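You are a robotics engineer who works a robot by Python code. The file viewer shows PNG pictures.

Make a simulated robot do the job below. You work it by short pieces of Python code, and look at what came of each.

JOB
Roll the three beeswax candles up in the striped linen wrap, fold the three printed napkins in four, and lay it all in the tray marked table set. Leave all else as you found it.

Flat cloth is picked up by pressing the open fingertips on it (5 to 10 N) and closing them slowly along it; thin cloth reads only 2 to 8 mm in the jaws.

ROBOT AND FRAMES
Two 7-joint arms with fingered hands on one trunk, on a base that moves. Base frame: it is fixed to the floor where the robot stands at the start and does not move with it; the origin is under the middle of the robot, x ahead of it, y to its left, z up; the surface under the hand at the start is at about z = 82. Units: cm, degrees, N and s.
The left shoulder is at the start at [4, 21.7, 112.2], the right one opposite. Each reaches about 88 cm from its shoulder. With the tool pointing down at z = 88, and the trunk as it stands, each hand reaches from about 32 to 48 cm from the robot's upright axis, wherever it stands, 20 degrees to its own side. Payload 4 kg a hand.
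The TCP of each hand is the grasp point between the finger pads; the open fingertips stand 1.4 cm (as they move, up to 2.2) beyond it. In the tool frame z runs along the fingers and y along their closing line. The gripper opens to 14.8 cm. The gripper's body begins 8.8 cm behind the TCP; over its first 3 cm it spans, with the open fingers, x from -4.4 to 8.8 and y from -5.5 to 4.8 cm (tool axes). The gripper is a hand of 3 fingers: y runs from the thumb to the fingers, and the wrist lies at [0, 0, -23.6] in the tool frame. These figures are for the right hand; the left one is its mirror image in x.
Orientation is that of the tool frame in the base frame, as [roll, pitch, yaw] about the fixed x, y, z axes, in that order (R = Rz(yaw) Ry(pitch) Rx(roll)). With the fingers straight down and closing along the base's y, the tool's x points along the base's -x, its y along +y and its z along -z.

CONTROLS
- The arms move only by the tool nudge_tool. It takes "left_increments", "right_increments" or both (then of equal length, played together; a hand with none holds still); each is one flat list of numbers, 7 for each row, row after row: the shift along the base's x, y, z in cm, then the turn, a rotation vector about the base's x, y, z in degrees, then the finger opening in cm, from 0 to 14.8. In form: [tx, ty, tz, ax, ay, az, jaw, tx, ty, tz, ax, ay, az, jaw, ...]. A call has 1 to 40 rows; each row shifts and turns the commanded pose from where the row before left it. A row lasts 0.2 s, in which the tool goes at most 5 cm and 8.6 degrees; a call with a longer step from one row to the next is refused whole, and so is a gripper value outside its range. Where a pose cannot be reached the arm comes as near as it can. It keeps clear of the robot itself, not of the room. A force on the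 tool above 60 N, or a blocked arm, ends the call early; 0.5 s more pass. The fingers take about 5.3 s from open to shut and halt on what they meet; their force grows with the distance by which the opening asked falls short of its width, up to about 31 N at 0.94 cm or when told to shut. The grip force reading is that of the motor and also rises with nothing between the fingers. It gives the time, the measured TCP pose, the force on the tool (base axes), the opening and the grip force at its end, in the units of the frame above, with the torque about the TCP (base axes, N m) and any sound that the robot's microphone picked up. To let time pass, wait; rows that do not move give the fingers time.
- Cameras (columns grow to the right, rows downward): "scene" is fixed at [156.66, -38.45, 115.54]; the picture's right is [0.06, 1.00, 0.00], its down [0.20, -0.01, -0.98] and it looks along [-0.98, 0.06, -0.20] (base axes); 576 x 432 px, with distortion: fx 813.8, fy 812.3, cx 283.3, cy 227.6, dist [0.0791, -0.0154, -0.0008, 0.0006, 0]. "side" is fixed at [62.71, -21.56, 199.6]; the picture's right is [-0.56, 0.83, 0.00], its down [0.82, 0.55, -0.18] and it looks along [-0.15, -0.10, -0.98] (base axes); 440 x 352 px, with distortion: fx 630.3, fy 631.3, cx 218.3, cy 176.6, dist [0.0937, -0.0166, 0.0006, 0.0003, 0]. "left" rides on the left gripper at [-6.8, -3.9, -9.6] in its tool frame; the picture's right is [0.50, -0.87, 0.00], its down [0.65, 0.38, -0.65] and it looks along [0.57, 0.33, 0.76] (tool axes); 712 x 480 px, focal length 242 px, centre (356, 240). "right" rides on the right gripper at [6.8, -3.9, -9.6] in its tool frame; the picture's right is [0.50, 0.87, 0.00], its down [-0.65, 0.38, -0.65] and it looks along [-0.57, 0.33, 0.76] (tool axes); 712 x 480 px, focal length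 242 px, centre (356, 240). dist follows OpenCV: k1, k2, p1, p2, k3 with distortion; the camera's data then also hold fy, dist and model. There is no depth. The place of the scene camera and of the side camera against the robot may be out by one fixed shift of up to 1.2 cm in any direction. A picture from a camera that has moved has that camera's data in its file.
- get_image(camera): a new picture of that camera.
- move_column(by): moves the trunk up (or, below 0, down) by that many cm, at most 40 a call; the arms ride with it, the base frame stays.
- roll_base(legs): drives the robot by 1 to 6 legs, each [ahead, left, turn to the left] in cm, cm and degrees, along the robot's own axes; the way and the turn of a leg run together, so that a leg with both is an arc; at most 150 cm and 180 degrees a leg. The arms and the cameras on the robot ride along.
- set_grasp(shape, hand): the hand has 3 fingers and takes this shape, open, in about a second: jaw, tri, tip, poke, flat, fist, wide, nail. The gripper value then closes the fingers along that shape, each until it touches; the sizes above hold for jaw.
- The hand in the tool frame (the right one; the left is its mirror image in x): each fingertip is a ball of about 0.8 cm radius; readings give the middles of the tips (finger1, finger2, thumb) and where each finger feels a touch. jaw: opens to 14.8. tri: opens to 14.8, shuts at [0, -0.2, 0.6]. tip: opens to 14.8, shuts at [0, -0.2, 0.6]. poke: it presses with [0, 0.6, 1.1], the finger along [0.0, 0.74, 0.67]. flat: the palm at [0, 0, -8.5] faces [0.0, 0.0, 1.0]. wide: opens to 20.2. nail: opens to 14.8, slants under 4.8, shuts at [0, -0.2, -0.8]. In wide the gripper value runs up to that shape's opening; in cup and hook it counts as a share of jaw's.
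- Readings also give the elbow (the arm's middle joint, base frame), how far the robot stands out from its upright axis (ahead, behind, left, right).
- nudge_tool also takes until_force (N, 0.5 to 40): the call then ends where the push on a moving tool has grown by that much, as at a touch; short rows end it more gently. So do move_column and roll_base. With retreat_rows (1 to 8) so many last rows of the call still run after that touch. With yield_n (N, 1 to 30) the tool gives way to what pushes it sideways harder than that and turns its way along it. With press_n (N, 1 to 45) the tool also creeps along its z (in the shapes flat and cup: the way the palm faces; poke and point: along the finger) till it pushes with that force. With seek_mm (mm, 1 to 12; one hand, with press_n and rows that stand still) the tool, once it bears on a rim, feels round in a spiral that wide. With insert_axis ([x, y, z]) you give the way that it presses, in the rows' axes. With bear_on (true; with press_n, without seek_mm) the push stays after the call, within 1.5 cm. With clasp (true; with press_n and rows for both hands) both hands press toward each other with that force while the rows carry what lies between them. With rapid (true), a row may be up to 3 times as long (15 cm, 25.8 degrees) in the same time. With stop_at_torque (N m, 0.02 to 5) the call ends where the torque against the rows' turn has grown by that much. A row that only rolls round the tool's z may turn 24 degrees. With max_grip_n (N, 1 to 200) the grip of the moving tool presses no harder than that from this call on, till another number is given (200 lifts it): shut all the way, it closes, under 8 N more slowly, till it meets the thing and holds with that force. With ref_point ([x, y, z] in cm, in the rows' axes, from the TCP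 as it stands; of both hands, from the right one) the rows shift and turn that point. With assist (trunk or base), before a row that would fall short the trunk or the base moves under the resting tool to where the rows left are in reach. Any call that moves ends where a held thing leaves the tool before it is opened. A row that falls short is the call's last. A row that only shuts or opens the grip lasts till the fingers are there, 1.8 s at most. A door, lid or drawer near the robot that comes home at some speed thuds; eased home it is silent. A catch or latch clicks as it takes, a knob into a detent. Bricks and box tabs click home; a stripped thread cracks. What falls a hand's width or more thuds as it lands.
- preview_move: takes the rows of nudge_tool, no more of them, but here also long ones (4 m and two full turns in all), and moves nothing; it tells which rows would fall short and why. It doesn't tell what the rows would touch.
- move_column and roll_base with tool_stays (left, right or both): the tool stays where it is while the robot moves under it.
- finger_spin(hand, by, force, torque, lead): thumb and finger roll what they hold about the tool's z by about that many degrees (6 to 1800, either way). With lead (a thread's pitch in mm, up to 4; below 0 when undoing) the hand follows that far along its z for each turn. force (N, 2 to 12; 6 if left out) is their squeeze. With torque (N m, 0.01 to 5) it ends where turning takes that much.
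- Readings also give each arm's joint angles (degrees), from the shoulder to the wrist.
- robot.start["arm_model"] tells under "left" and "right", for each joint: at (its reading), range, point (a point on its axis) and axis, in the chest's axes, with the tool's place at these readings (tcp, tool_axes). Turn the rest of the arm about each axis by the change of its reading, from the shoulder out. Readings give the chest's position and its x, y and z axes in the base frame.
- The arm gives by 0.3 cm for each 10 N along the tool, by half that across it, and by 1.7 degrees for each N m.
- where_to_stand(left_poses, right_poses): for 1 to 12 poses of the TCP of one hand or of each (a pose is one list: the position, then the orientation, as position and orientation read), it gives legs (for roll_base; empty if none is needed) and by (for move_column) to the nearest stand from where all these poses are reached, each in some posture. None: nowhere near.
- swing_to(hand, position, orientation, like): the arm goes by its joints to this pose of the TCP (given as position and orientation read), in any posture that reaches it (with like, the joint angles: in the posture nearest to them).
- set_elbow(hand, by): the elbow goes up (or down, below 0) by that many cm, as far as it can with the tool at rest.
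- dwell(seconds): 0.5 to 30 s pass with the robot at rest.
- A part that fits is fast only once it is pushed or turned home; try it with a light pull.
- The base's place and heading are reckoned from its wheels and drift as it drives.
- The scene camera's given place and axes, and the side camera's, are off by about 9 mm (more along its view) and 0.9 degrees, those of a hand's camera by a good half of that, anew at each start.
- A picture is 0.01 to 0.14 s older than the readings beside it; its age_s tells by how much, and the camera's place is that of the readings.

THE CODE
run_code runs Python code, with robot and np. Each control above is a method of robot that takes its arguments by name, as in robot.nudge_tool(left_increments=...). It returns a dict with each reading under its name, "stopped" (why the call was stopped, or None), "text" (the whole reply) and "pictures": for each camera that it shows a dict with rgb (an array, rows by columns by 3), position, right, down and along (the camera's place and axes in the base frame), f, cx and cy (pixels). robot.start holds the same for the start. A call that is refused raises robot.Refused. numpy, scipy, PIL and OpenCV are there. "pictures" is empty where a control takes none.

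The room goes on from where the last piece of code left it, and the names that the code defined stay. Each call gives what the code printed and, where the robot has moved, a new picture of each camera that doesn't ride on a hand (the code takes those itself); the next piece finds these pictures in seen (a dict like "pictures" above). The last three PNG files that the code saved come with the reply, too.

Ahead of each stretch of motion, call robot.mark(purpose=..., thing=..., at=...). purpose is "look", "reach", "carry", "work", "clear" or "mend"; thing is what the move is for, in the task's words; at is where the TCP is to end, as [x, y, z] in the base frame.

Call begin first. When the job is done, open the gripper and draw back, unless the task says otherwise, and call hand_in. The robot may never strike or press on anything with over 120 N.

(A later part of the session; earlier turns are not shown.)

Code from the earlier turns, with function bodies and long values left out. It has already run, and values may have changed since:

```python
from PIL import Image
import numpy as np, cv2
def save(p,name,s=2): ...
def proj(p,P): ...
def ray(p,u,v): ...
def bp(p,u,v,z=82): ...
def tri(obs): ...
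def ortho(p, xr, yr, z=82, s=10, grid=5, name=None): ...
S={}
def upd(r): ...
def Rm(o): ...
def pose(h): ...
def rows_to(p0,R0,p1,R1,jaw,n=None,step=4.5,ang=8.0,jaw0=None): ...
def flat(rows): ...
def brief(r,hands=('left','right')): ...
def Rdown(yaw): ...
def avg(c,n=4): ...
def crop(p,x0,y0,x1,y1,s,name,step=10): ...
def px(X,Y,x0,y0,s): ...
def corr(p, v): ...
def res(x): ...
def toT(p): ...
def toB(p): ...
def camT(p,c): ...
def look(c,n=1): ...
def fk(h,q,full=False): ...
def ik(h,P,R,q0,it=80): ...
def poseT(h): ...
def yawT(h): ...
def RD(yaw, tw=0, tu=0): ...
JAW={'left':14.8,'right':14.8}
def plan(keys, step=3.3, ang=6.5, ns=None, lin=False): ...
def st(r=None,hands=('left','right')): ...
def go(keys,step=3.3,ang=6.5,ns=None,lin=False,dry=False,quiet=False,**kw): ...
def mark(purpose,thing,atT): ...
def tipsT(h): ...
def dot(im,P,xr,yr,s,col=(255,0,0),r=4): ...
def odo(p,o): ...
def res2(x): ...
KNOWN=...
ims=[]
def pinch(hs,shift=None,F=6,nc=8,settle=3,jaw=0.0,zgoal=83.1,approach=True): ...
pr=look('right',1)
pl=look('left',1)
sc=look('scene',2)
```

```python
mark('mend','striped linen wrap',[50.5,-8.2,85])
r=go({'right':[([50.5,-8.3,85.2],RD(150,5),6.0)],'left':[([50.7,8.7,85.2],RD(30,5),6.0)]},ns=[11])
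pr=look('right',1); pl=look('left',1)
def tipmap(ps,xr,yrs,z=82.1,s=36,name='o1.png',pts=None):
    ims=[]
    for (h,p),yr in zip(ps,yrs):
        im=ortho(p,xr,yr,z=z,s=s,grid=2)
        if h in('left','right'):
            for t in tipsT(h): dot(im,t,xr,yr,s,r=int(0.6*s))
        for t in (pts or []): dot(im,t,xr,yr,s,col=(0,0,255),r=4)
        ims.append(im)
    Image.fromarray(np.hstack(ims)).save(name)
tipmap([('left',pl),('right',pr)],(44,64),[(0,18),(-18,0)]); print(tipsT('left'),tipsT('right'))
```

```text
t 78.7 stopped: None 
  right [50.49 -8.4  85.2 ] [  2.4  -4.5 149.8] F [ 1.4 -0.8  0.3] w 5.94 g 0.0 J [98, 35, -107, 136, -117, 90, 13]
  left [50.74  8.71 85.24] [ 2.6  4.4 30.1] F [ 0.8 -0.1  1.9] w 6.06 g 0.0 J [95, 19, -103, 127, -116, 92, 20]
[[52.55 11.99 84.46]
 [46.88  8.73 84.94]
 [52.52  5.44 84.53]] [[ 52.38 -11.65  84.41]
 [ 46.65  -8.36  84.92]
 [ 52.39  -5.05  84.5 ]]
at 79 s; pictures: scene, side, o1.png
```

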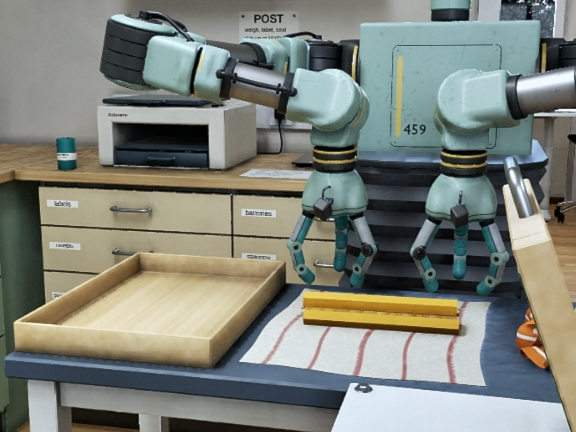

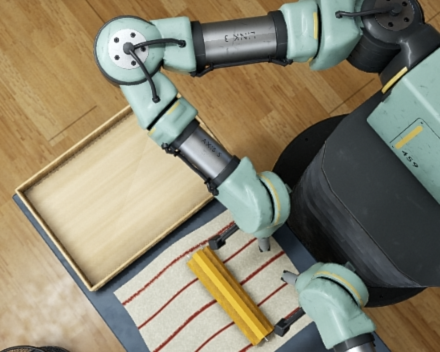

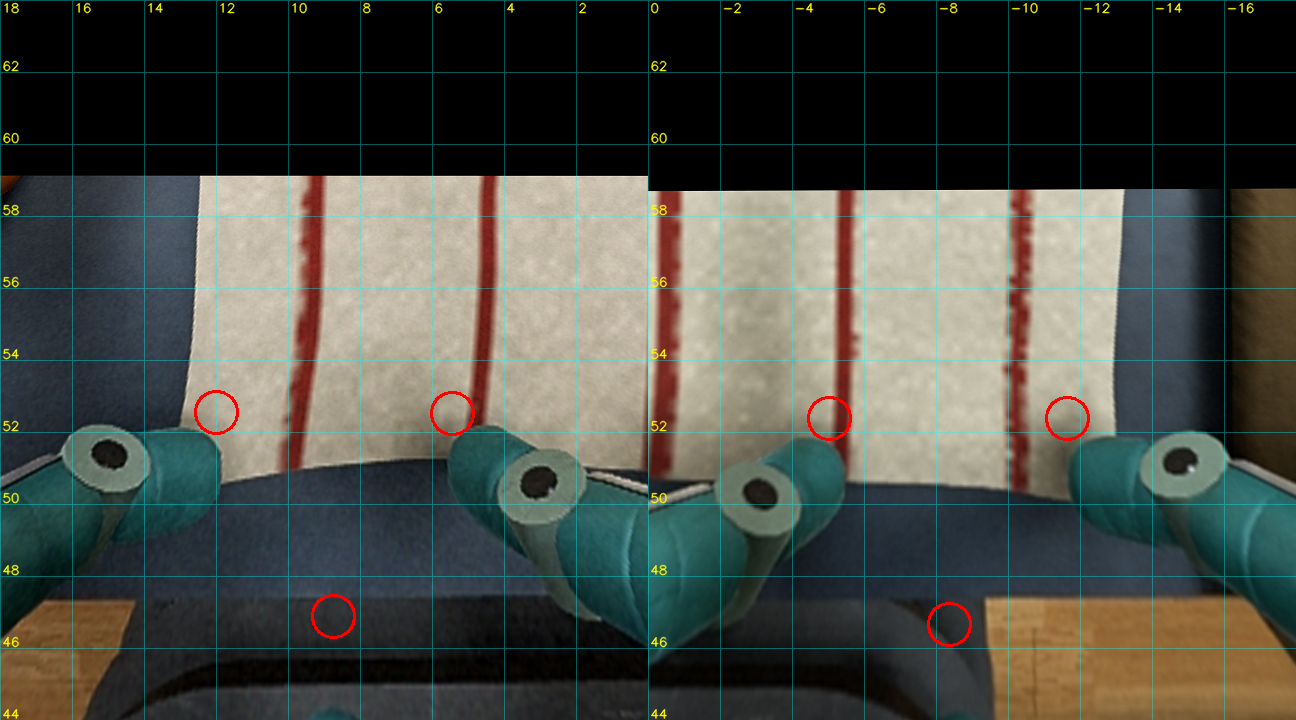

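```python
mark('mend','striped linen wrap',[52,-7,83.3])
r=go({'right':[([50.1,-8.4,84.3],None,None),([50.1,-8.4,83.2],None,None)],'left':[([50.6,8.7,84.3],None,None),([50.6,8.7,83.2],None,None)]},ns=[2,3],until_force=3,lin=True)
def gather(hs,shift,j1,F=8,nc=10,settle=3,tail=0,**kw):
    args={}
    for h in hs:
        d=toB(np.r_[shift[h],0]); j0=JAW[h]
        rows=[[0]*6+[j0]]*settle+[list(d/nc)+[0,0,0,j0+(j1-j0)*(i+1)/nc] for i in range(nc)]+[[0]*6+[j1]]*tail
        args[h+'_increments']=flat(rows); JAW[h]=j1
    r=upd(robot.nudge_tool(**args,press_n=F,**kw)); st(r,hs)
    for h in hs: print(h,S[h+'_fingertips'],r.get(h+'_touch'))
    print({k:v for k,v in r.items() if k not in KNOWN and 'touch' not in k})
    return r
r=gather(['left','right'],{'left':[1.0,-0.9],'right':[1.0,0.9]},2.8,F=8,nc=10)
pr=look('right',1); pl=look('left',1); save(pr,'r.png'); save(pl,'l.png'); sc=look('scene',2); crop(sc,240,220,520,400,5,'a.png')
```

```text
t 80.4 stopped: stopped in row 5 (left hand): the force on the tool changed by as much as was asked; the commanded pose now lies on the row's line, as far along as the tool got 
  right [50.13 -8.34 83.69] [  2.5  -4.4 149.7] F [ 0.5 -0.4  1.2] w 5.96 g 0.1 J [96, 35, -109, 136, -119, 89, 14]
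  left [50.58  8.75 83.73] [ 2.7  4.3 30.2] F [ 0.1 -0.3  3.2] w 6.06 g 0.1 J [93, 18, -104, 127, -118, 91, 21]
   {'stopped in row 5 (left hand)': "the force on the tool changed by as much as was asked; the commanded pose now lies on the row's line, as far along as the tool got"}
t 83.6 stopped: None 
  left [51.39  7.77 83.39] [ 2.4  4.3 30.2] F [-3.   0.8 13.9] w 2.72 g 0.0 J [93, 17, -104, 124, -117, 90, 19]
  right [50.91 -7.44 83.39] [  2.3  -4.2 149.7] F [-1.9 -3.1 14.4] w 2.58 g 0.0 J [95, 33, -108, 134, -119, 89, 13]
left [[-1.51, 0.9, 0.39], [1.73, 1.15, 0.6], [-0.01, -1.68, 0.39]] [None, None, [-0.48, -1.8, 1.28]]
right [[1.51, 0.86, 0.39], [-1.88, 1.12, 0.65], [0.01, -1.76, 0.38]] [None, None, [0.5, -1.83, 1.33]]
{}
at 84 s; pictures: scene, side, r.png, l.png, a.png
```

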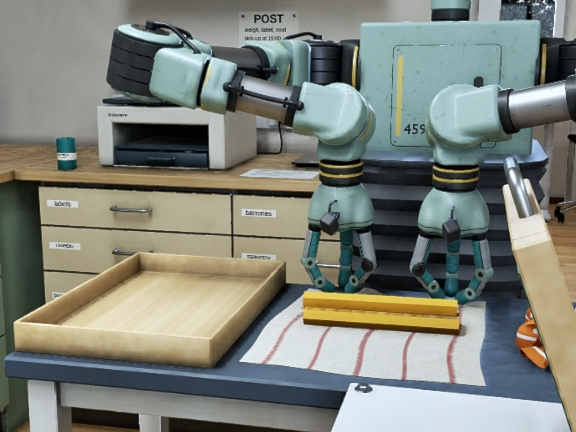

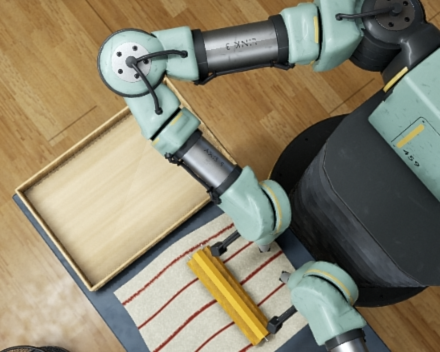

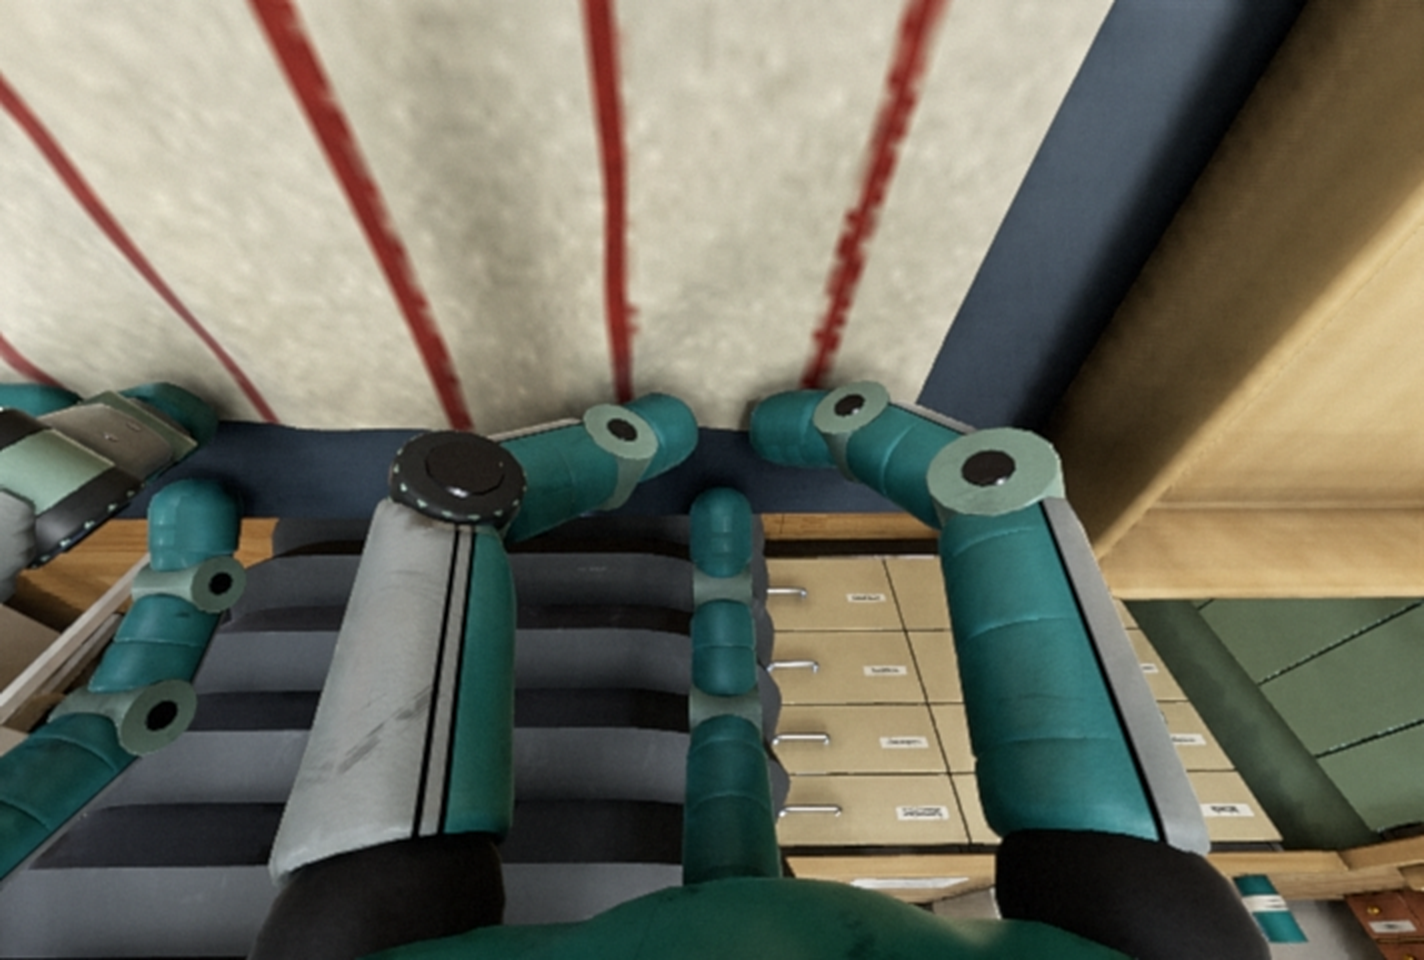

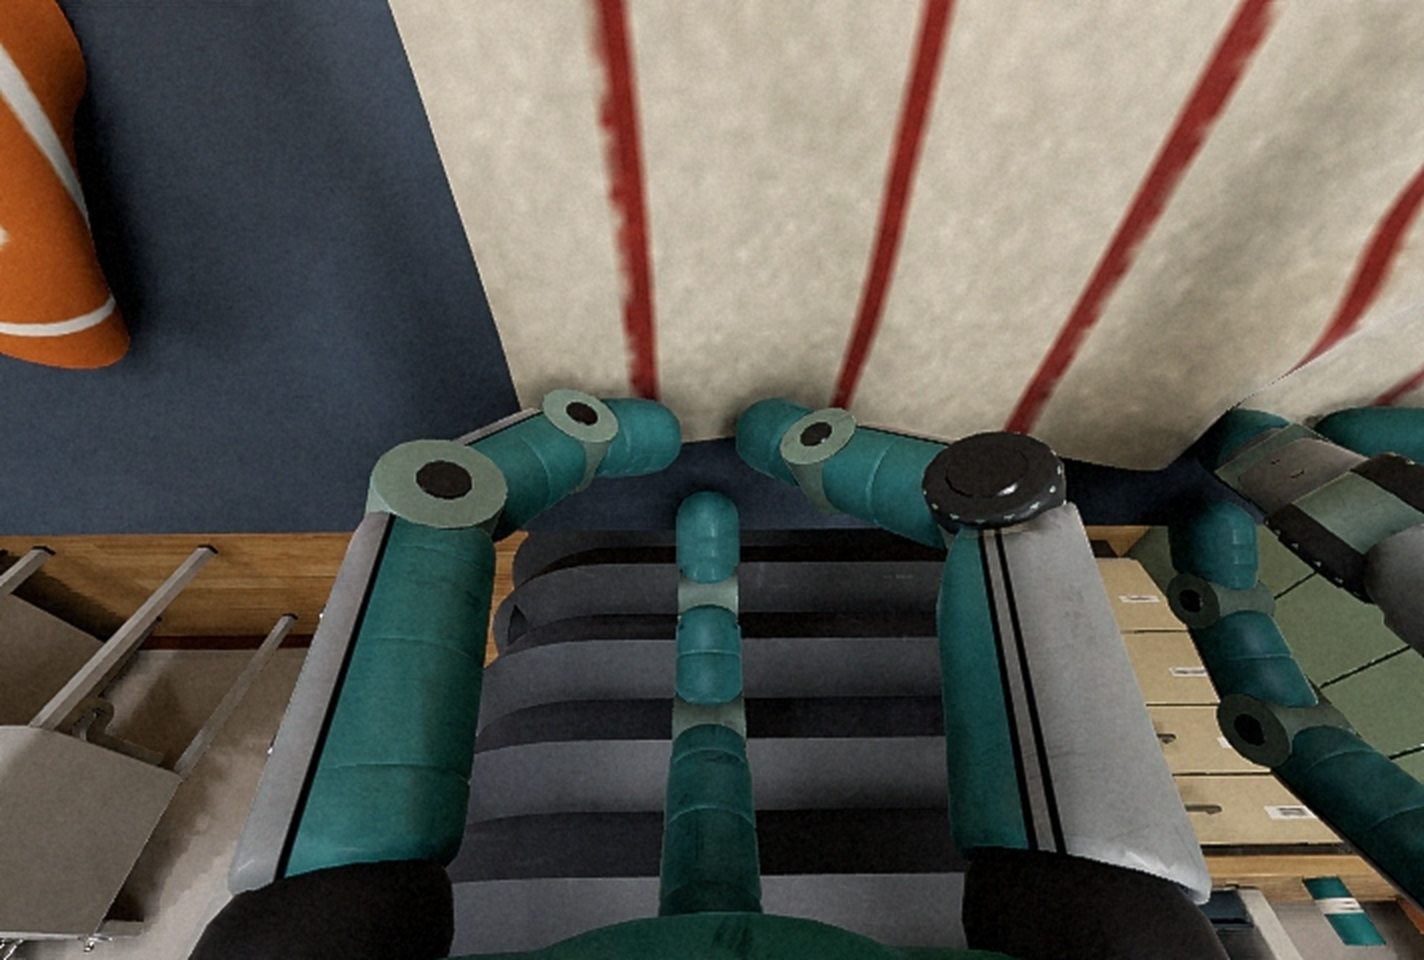

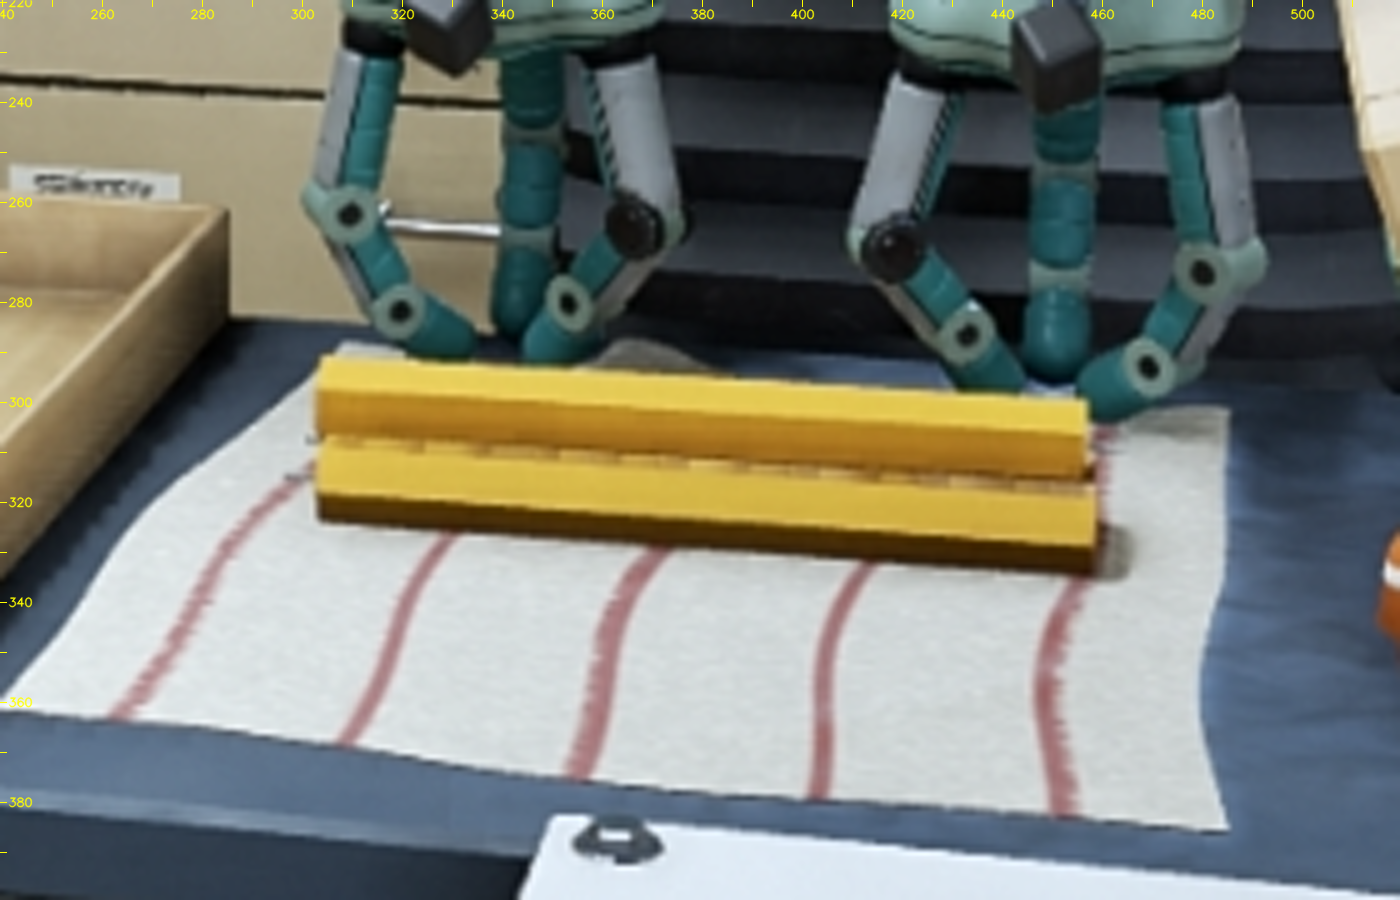

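```python
tipmap([('left',pl),('right',pr)],(44,60),[(-4,16),(-16,4)])
print(tipsT('left'),tipsT('right'),S['left_ft_torque'],S['right_ft_torque'])
crop(pl,480,150,712,300,6,'a.png')
```

```text
[[52.21  9.31 82.93]
 [49.28  7.9  82.97]
 [52.21  6.33 82.93]] [[51.75 -8.94 82.93]
 [48.68 -7.46 82.92]
 [51.77 -5.92 82.94]] [0.09, -0.16, 0.0] [0.07, 0.01, -0.03]
at 84 s; pictures: o1.png, a.png
```

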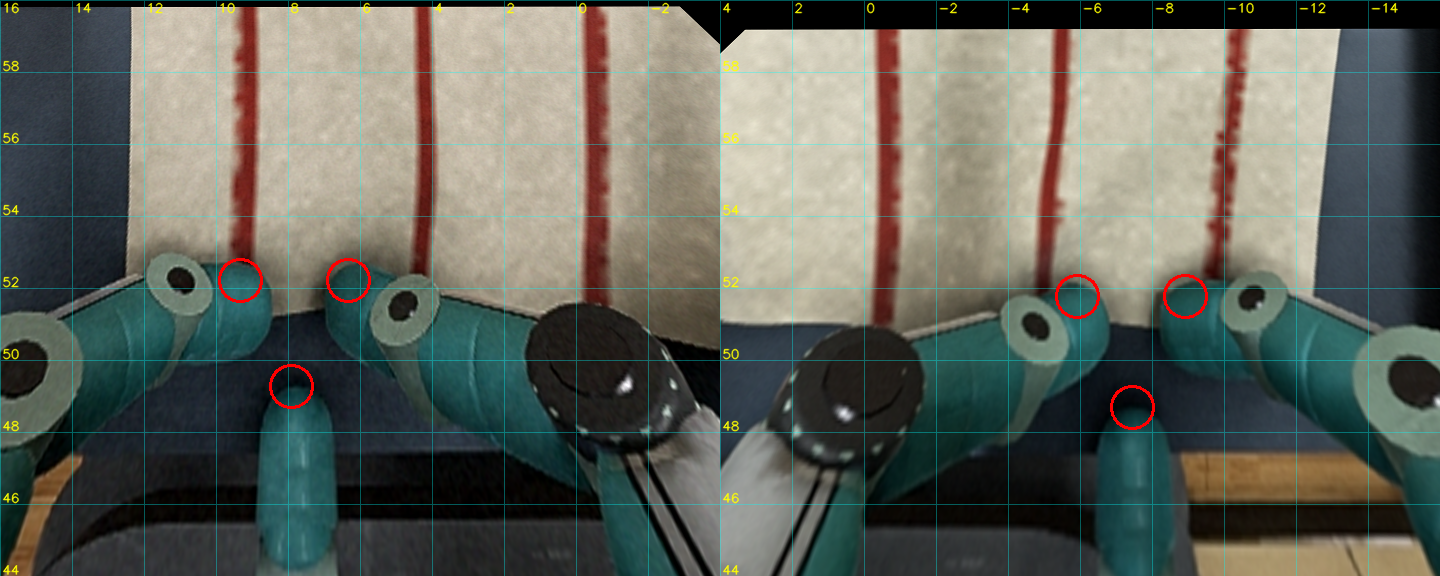

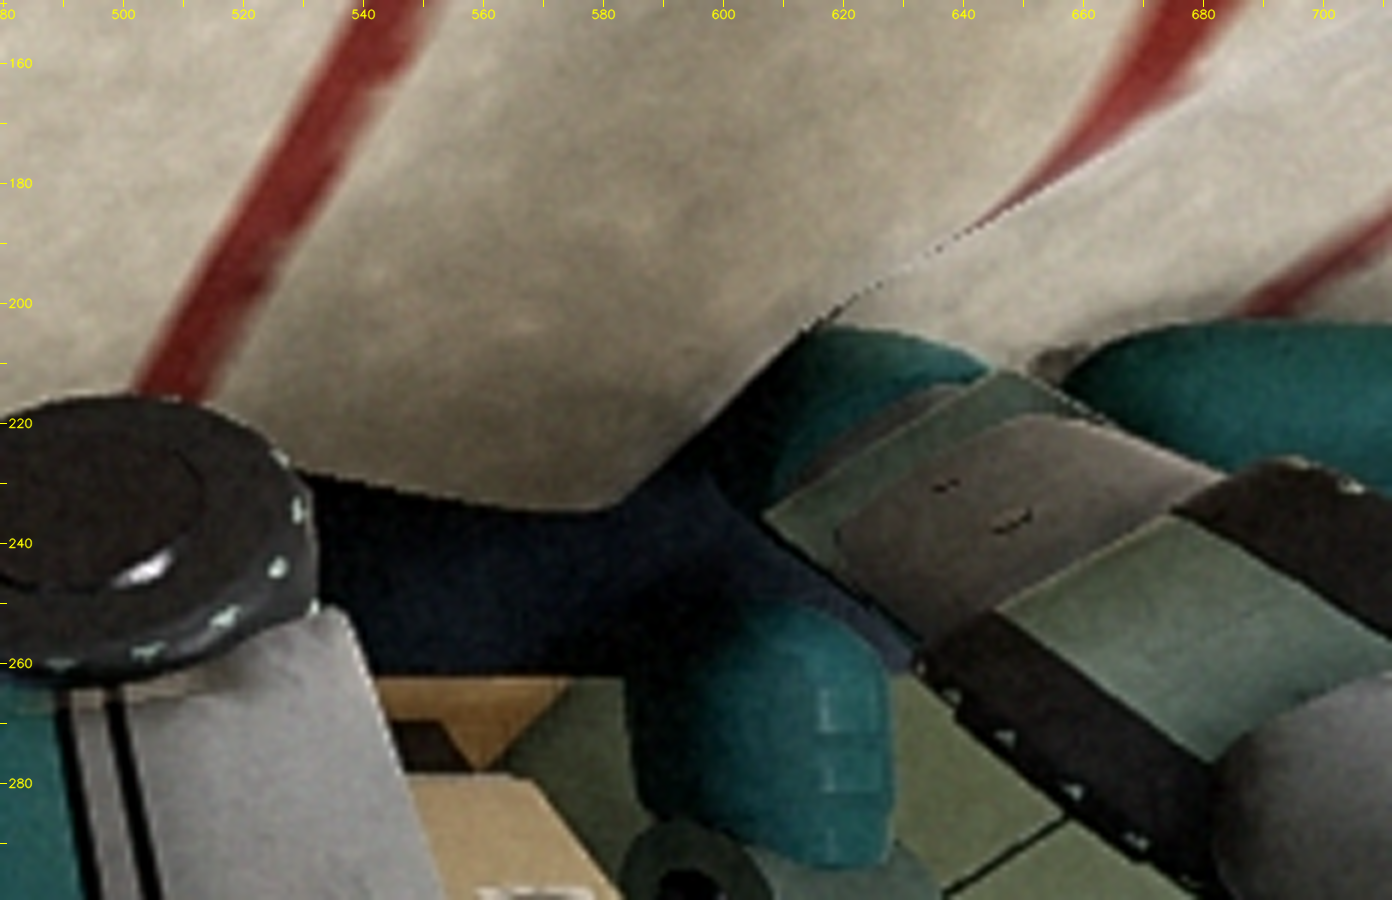

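```python
mark('mend','striped linen wrap',[49.3,-0.5,85])
r=go({'right':[([50.6,-7.4,86],None,12),([49.3,-0.5,85.3],None,12)],'left':[([51.4,9,87],None,6),([53,19,93],RD(60),6)]},ns=[4,12])
pr=look('right',1); pl=look('left',1); tipmap([('right',pr)],(40,60),[(-16,16)]); save(pl,'l.png'); print(tipsT('right'))
```

```text
t 88.1 stopped: None 
  right [49.4  -0.47 84.83] [  2.5  -4.4 149.7] F [ 0.6 -0.6  0.9] w 12.1 g 0.1 J [94, 21, -103, 132, -117, 92, 22]
  left [53.12 18.98 92.61] [ 0.1  0.5 59.7] F [ 0.3 -1.2  0.2] w 5.96 g 0.0 J [104, 38, -98, 135, -112, 100, 34]
[[52.82 -6.38 83.92]
 [42.66 -0.52 84.85]
 [52.81  5.42 83.94]]
at 88 s; pictures: scene, side, o1.png, l.png
```

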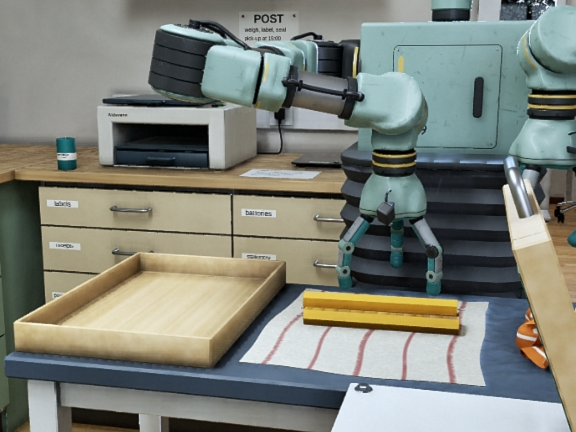

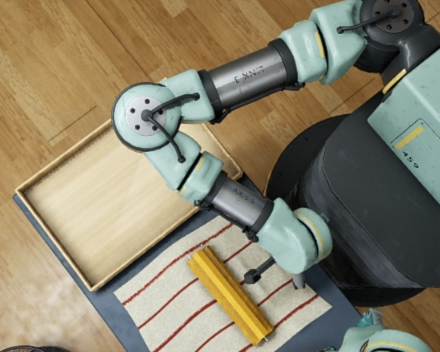

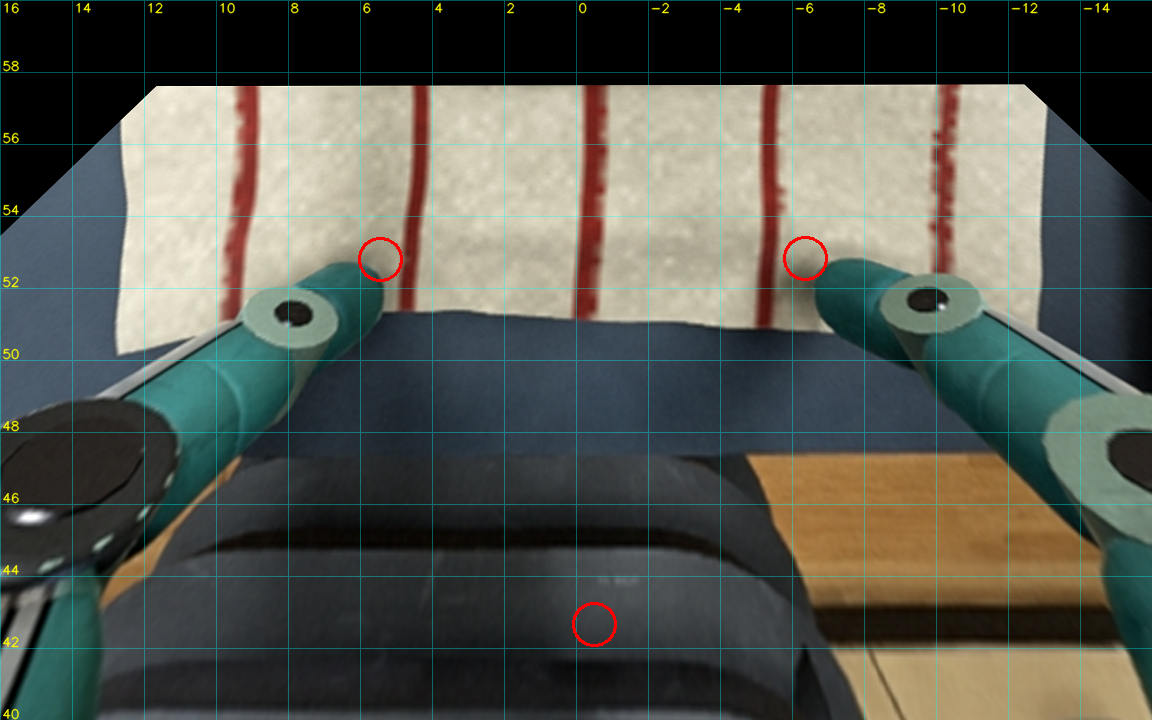

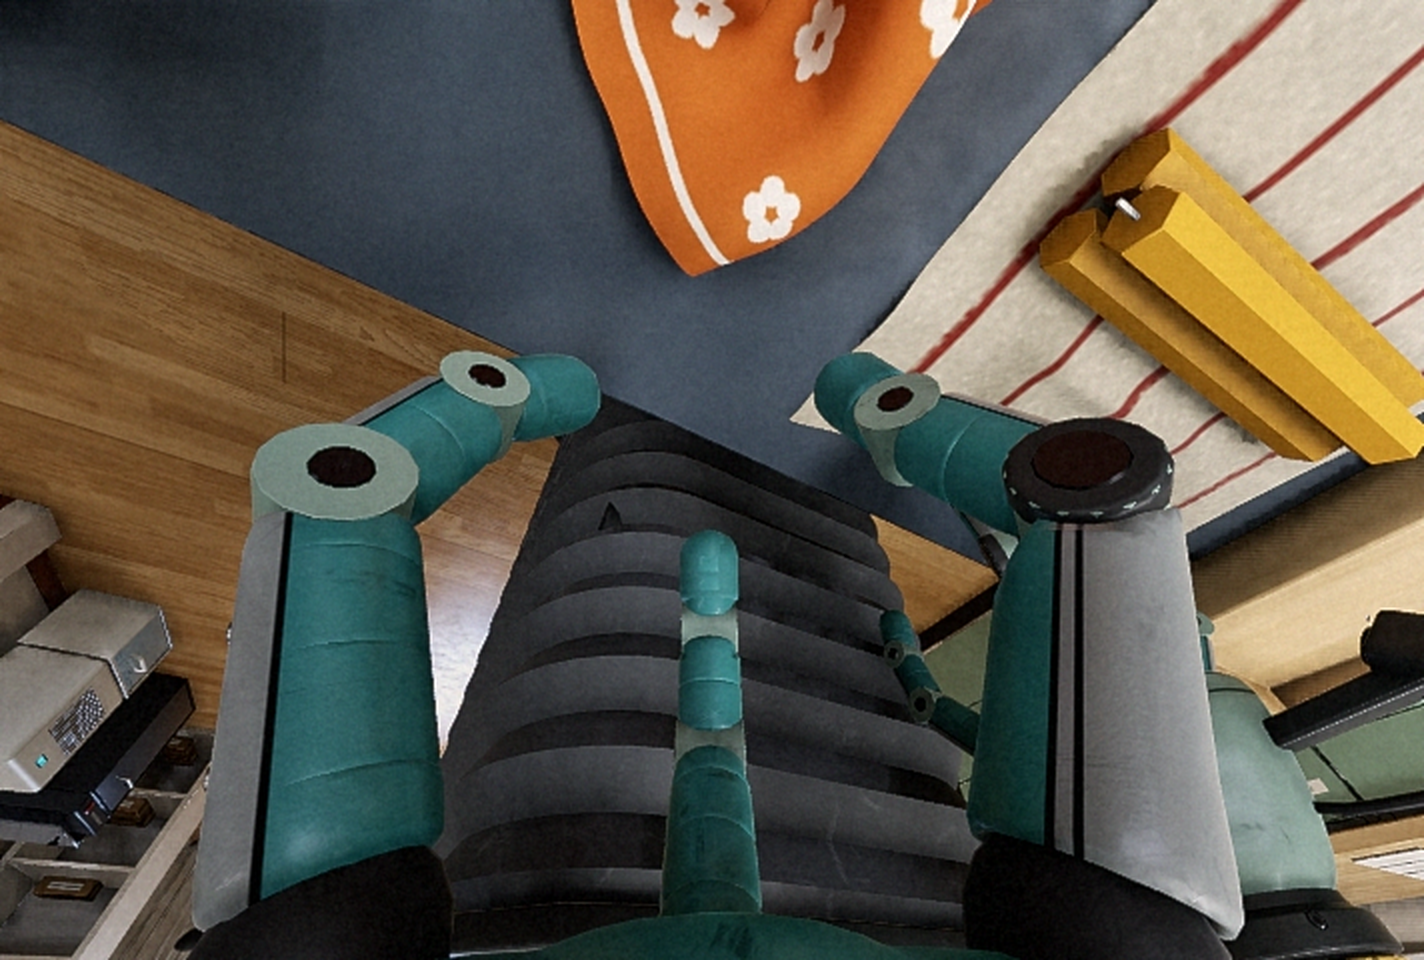

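```python
mark('work','striped linen wrap',[51,-0.5,83.6])
r=go({'right':[([49.5,-0.5,83.3],None,None)]},ns=[4],until_force=3,lin=True)
r=gather(['right'],{'right':[1.6,0]},6.0,F=6,nc=16)
pr=look('right',1); pl=look('left',1); save(pr,'r.png'); save(pl,'l.png'); sc=look('scene',2); crop(sc,240,220,520,400,5,'a.png')
```

```text
t 89.7 stopped: stopped in row 4 (right hand): the force on the tool changed by as much as was asked; the commanded pose now lies on the row's line, as far along as the tool got 
  right [49.46 -0.45 83.73] [  2.5  -4.3 149.8] F [0.4 0.3 2.2] w 12.08 g 0.1 J [93, 21, -104, 131, -119, 91, 23]
   {'right_touch': [[6.48, 3.13, 1.45], None, None], 'stopped in row 4 (right hand)': "the force on the tool changed by as much as was asked; the commanded pose now lies on the row's line, as far along as the tool got"}
t 94.1 stopped: None 
  right [51.07 -0.5  83.58] [  2.2  -4.4 149.8] F [-0.1 -0.3  4.4] w 8.72 g 20.2 J [93, 22, -105, 128, -118, 90, 19]
right [[3.05, 1.65, 0.57], [-3.21, 1.77, 0.66], [0.01, -3.61, 0.5]] [None, None, [0.5, -3.68, 1.49]]
{}
at 96 s; pictures: scene, side, r.png, l.png, a.png
```

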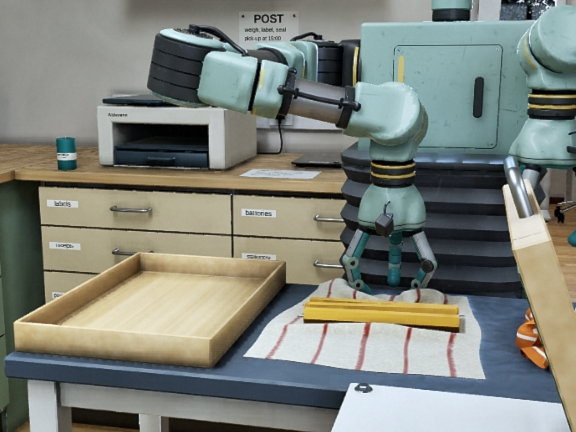

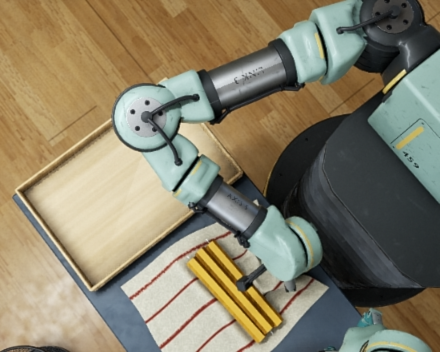

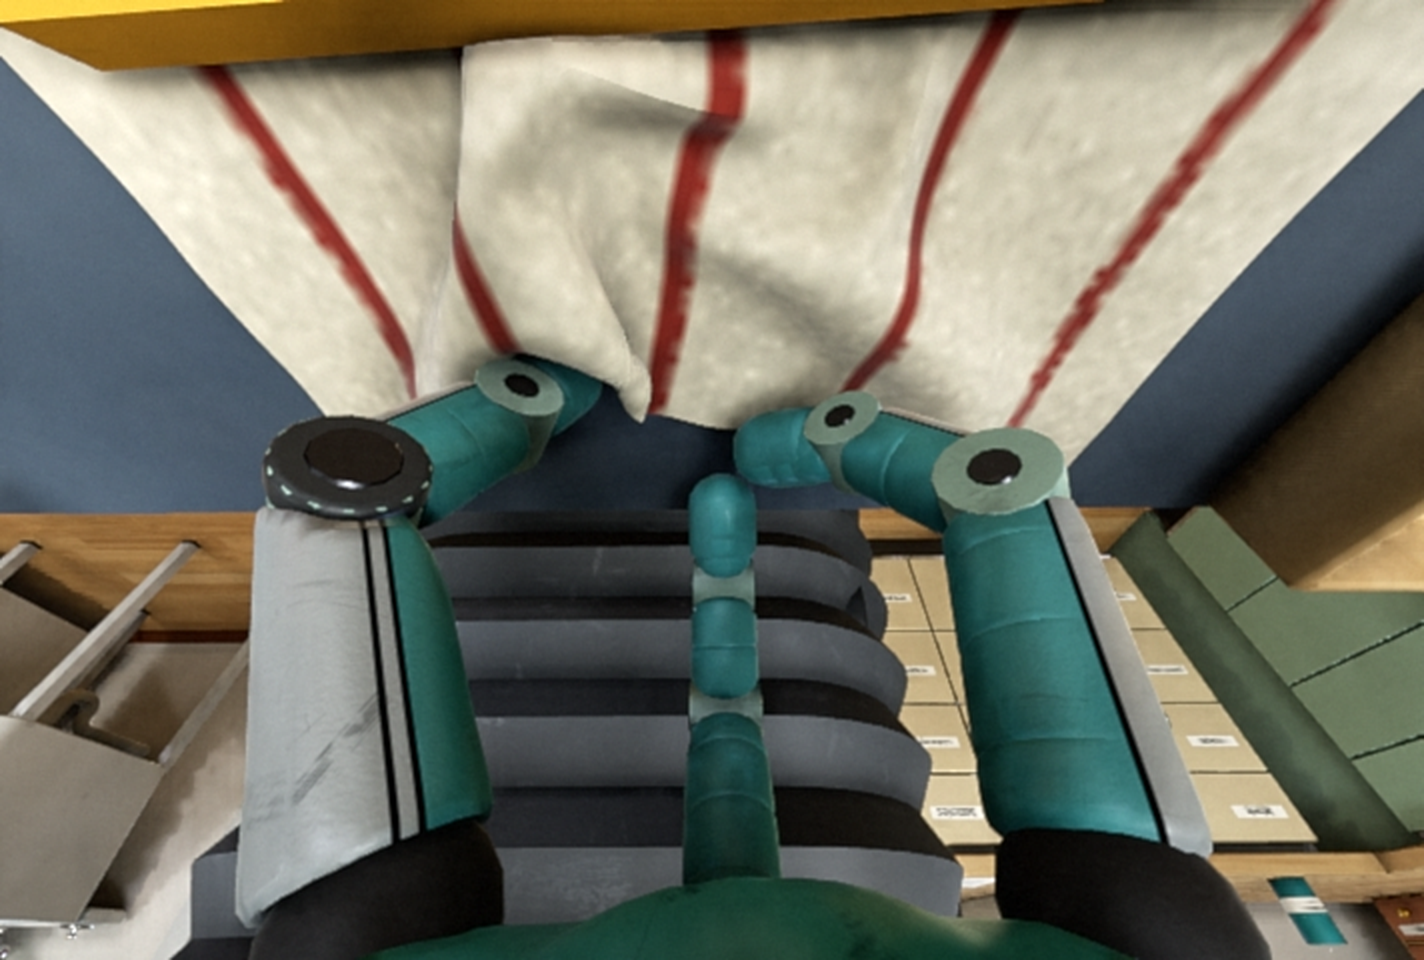

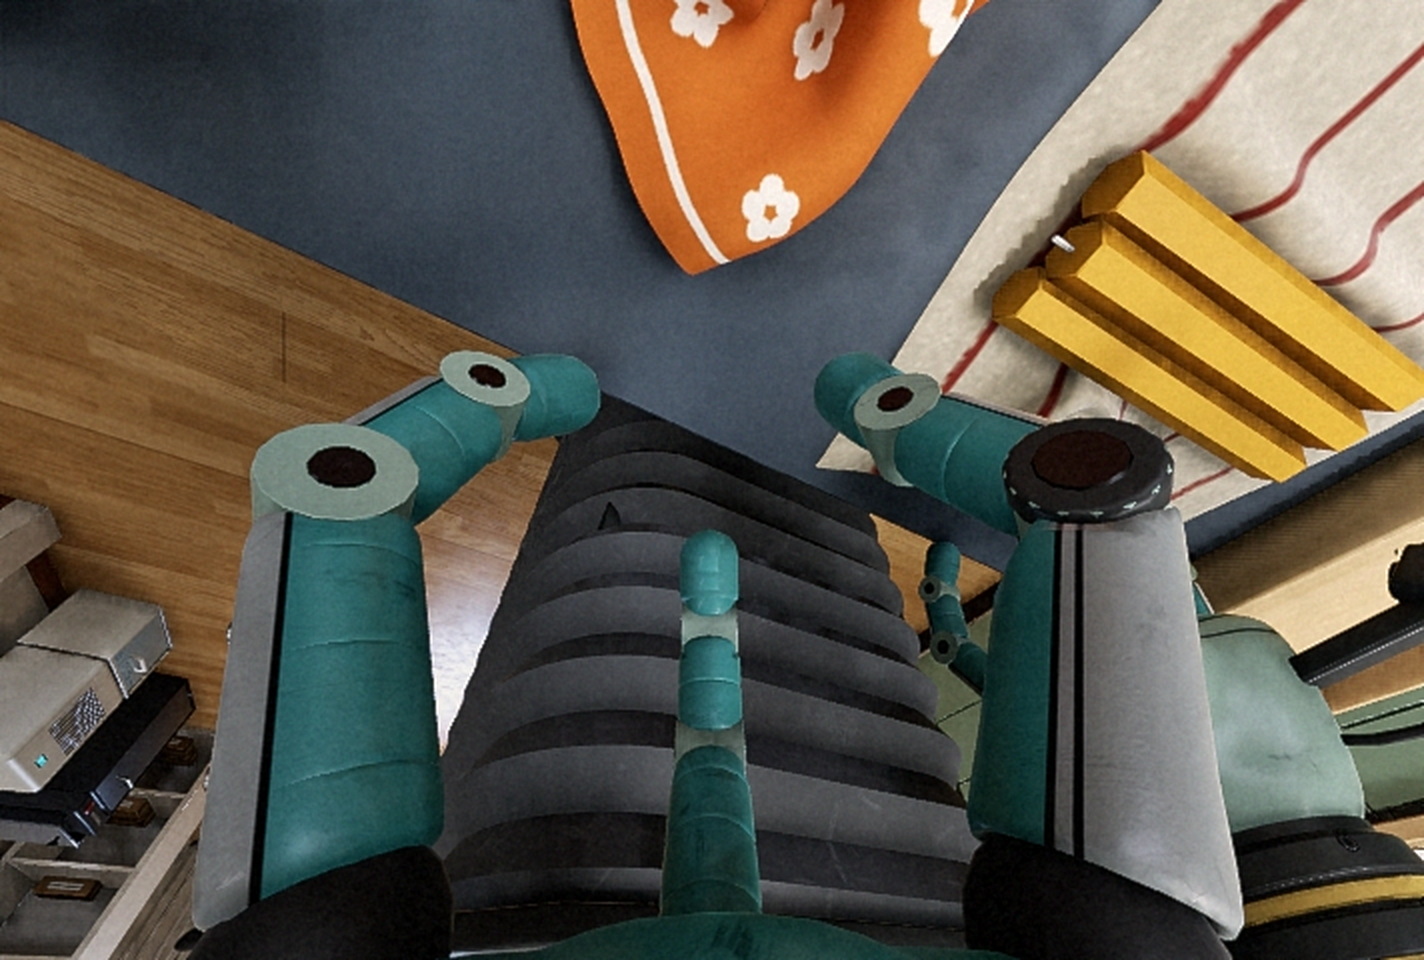

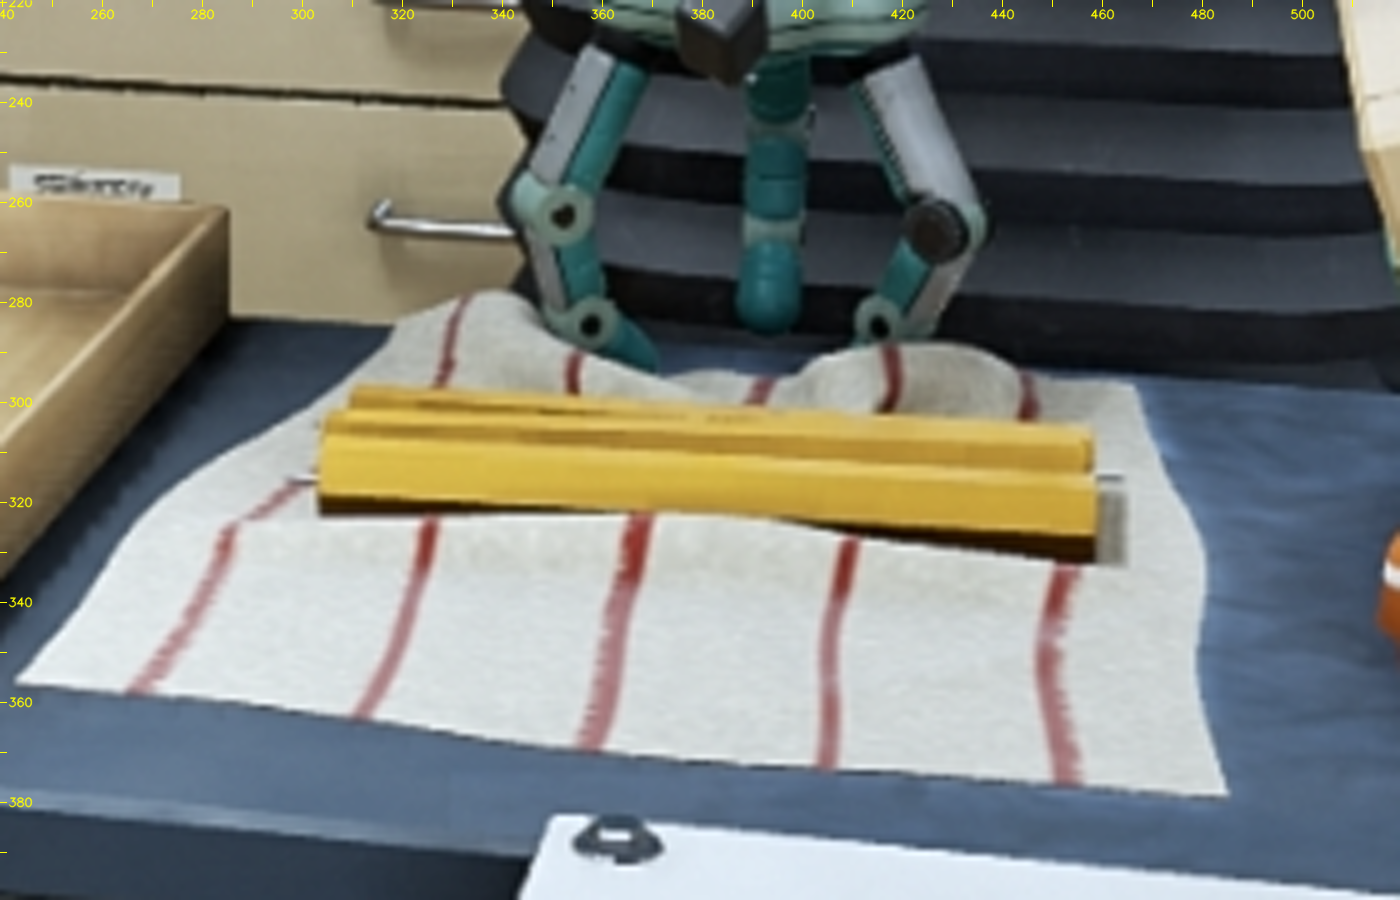

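```python
r=upd(robot.dwell(seconds=0.5)); st(r); print(r['right_fingertips'],r.get('right_touch'),tipsT('right'))
pr=look('right',1); pl=look('left',1); save(pr,'r.png'); sc=look('scene',2); crop(sc,240,220,520,400,5,'a.png'); sd=look('side',2); ortho(sd,(44,84),(-18,18),z=83,s=24,grid=2,name='o2.png')
```

```text
t 96.0 stopped: None 
  left [53.1  19.02 92.61] [ 0.1  0.5 59.7] F [ 0.7 -1.2  0.8] w 5.96 g 0.0 J [104, 38, -98, 135, -112, 100, 34]
  right [51.12 -0.35 83.66] [  2.4  -4.1 149.8] F [0.2 2.  6.7] w 5.98 g 0.1 J [94, 21, -105, 128, -118, 91, 19]
[[3.16, 2.06, 0.65], [-3.26, 1.93, 0.65], [-0.06, -3.94, 0.59]] [[3.39, 1.49, 1.53], None, [0.49, -4.14, 1.47]] [[52.76 -3.72 82.87]
 [47.29 -0.39 83.33]
 [52.99  3.08 82.91]]
at 96 s; pictures: scene, side, r.png, a.png, o2.png
```

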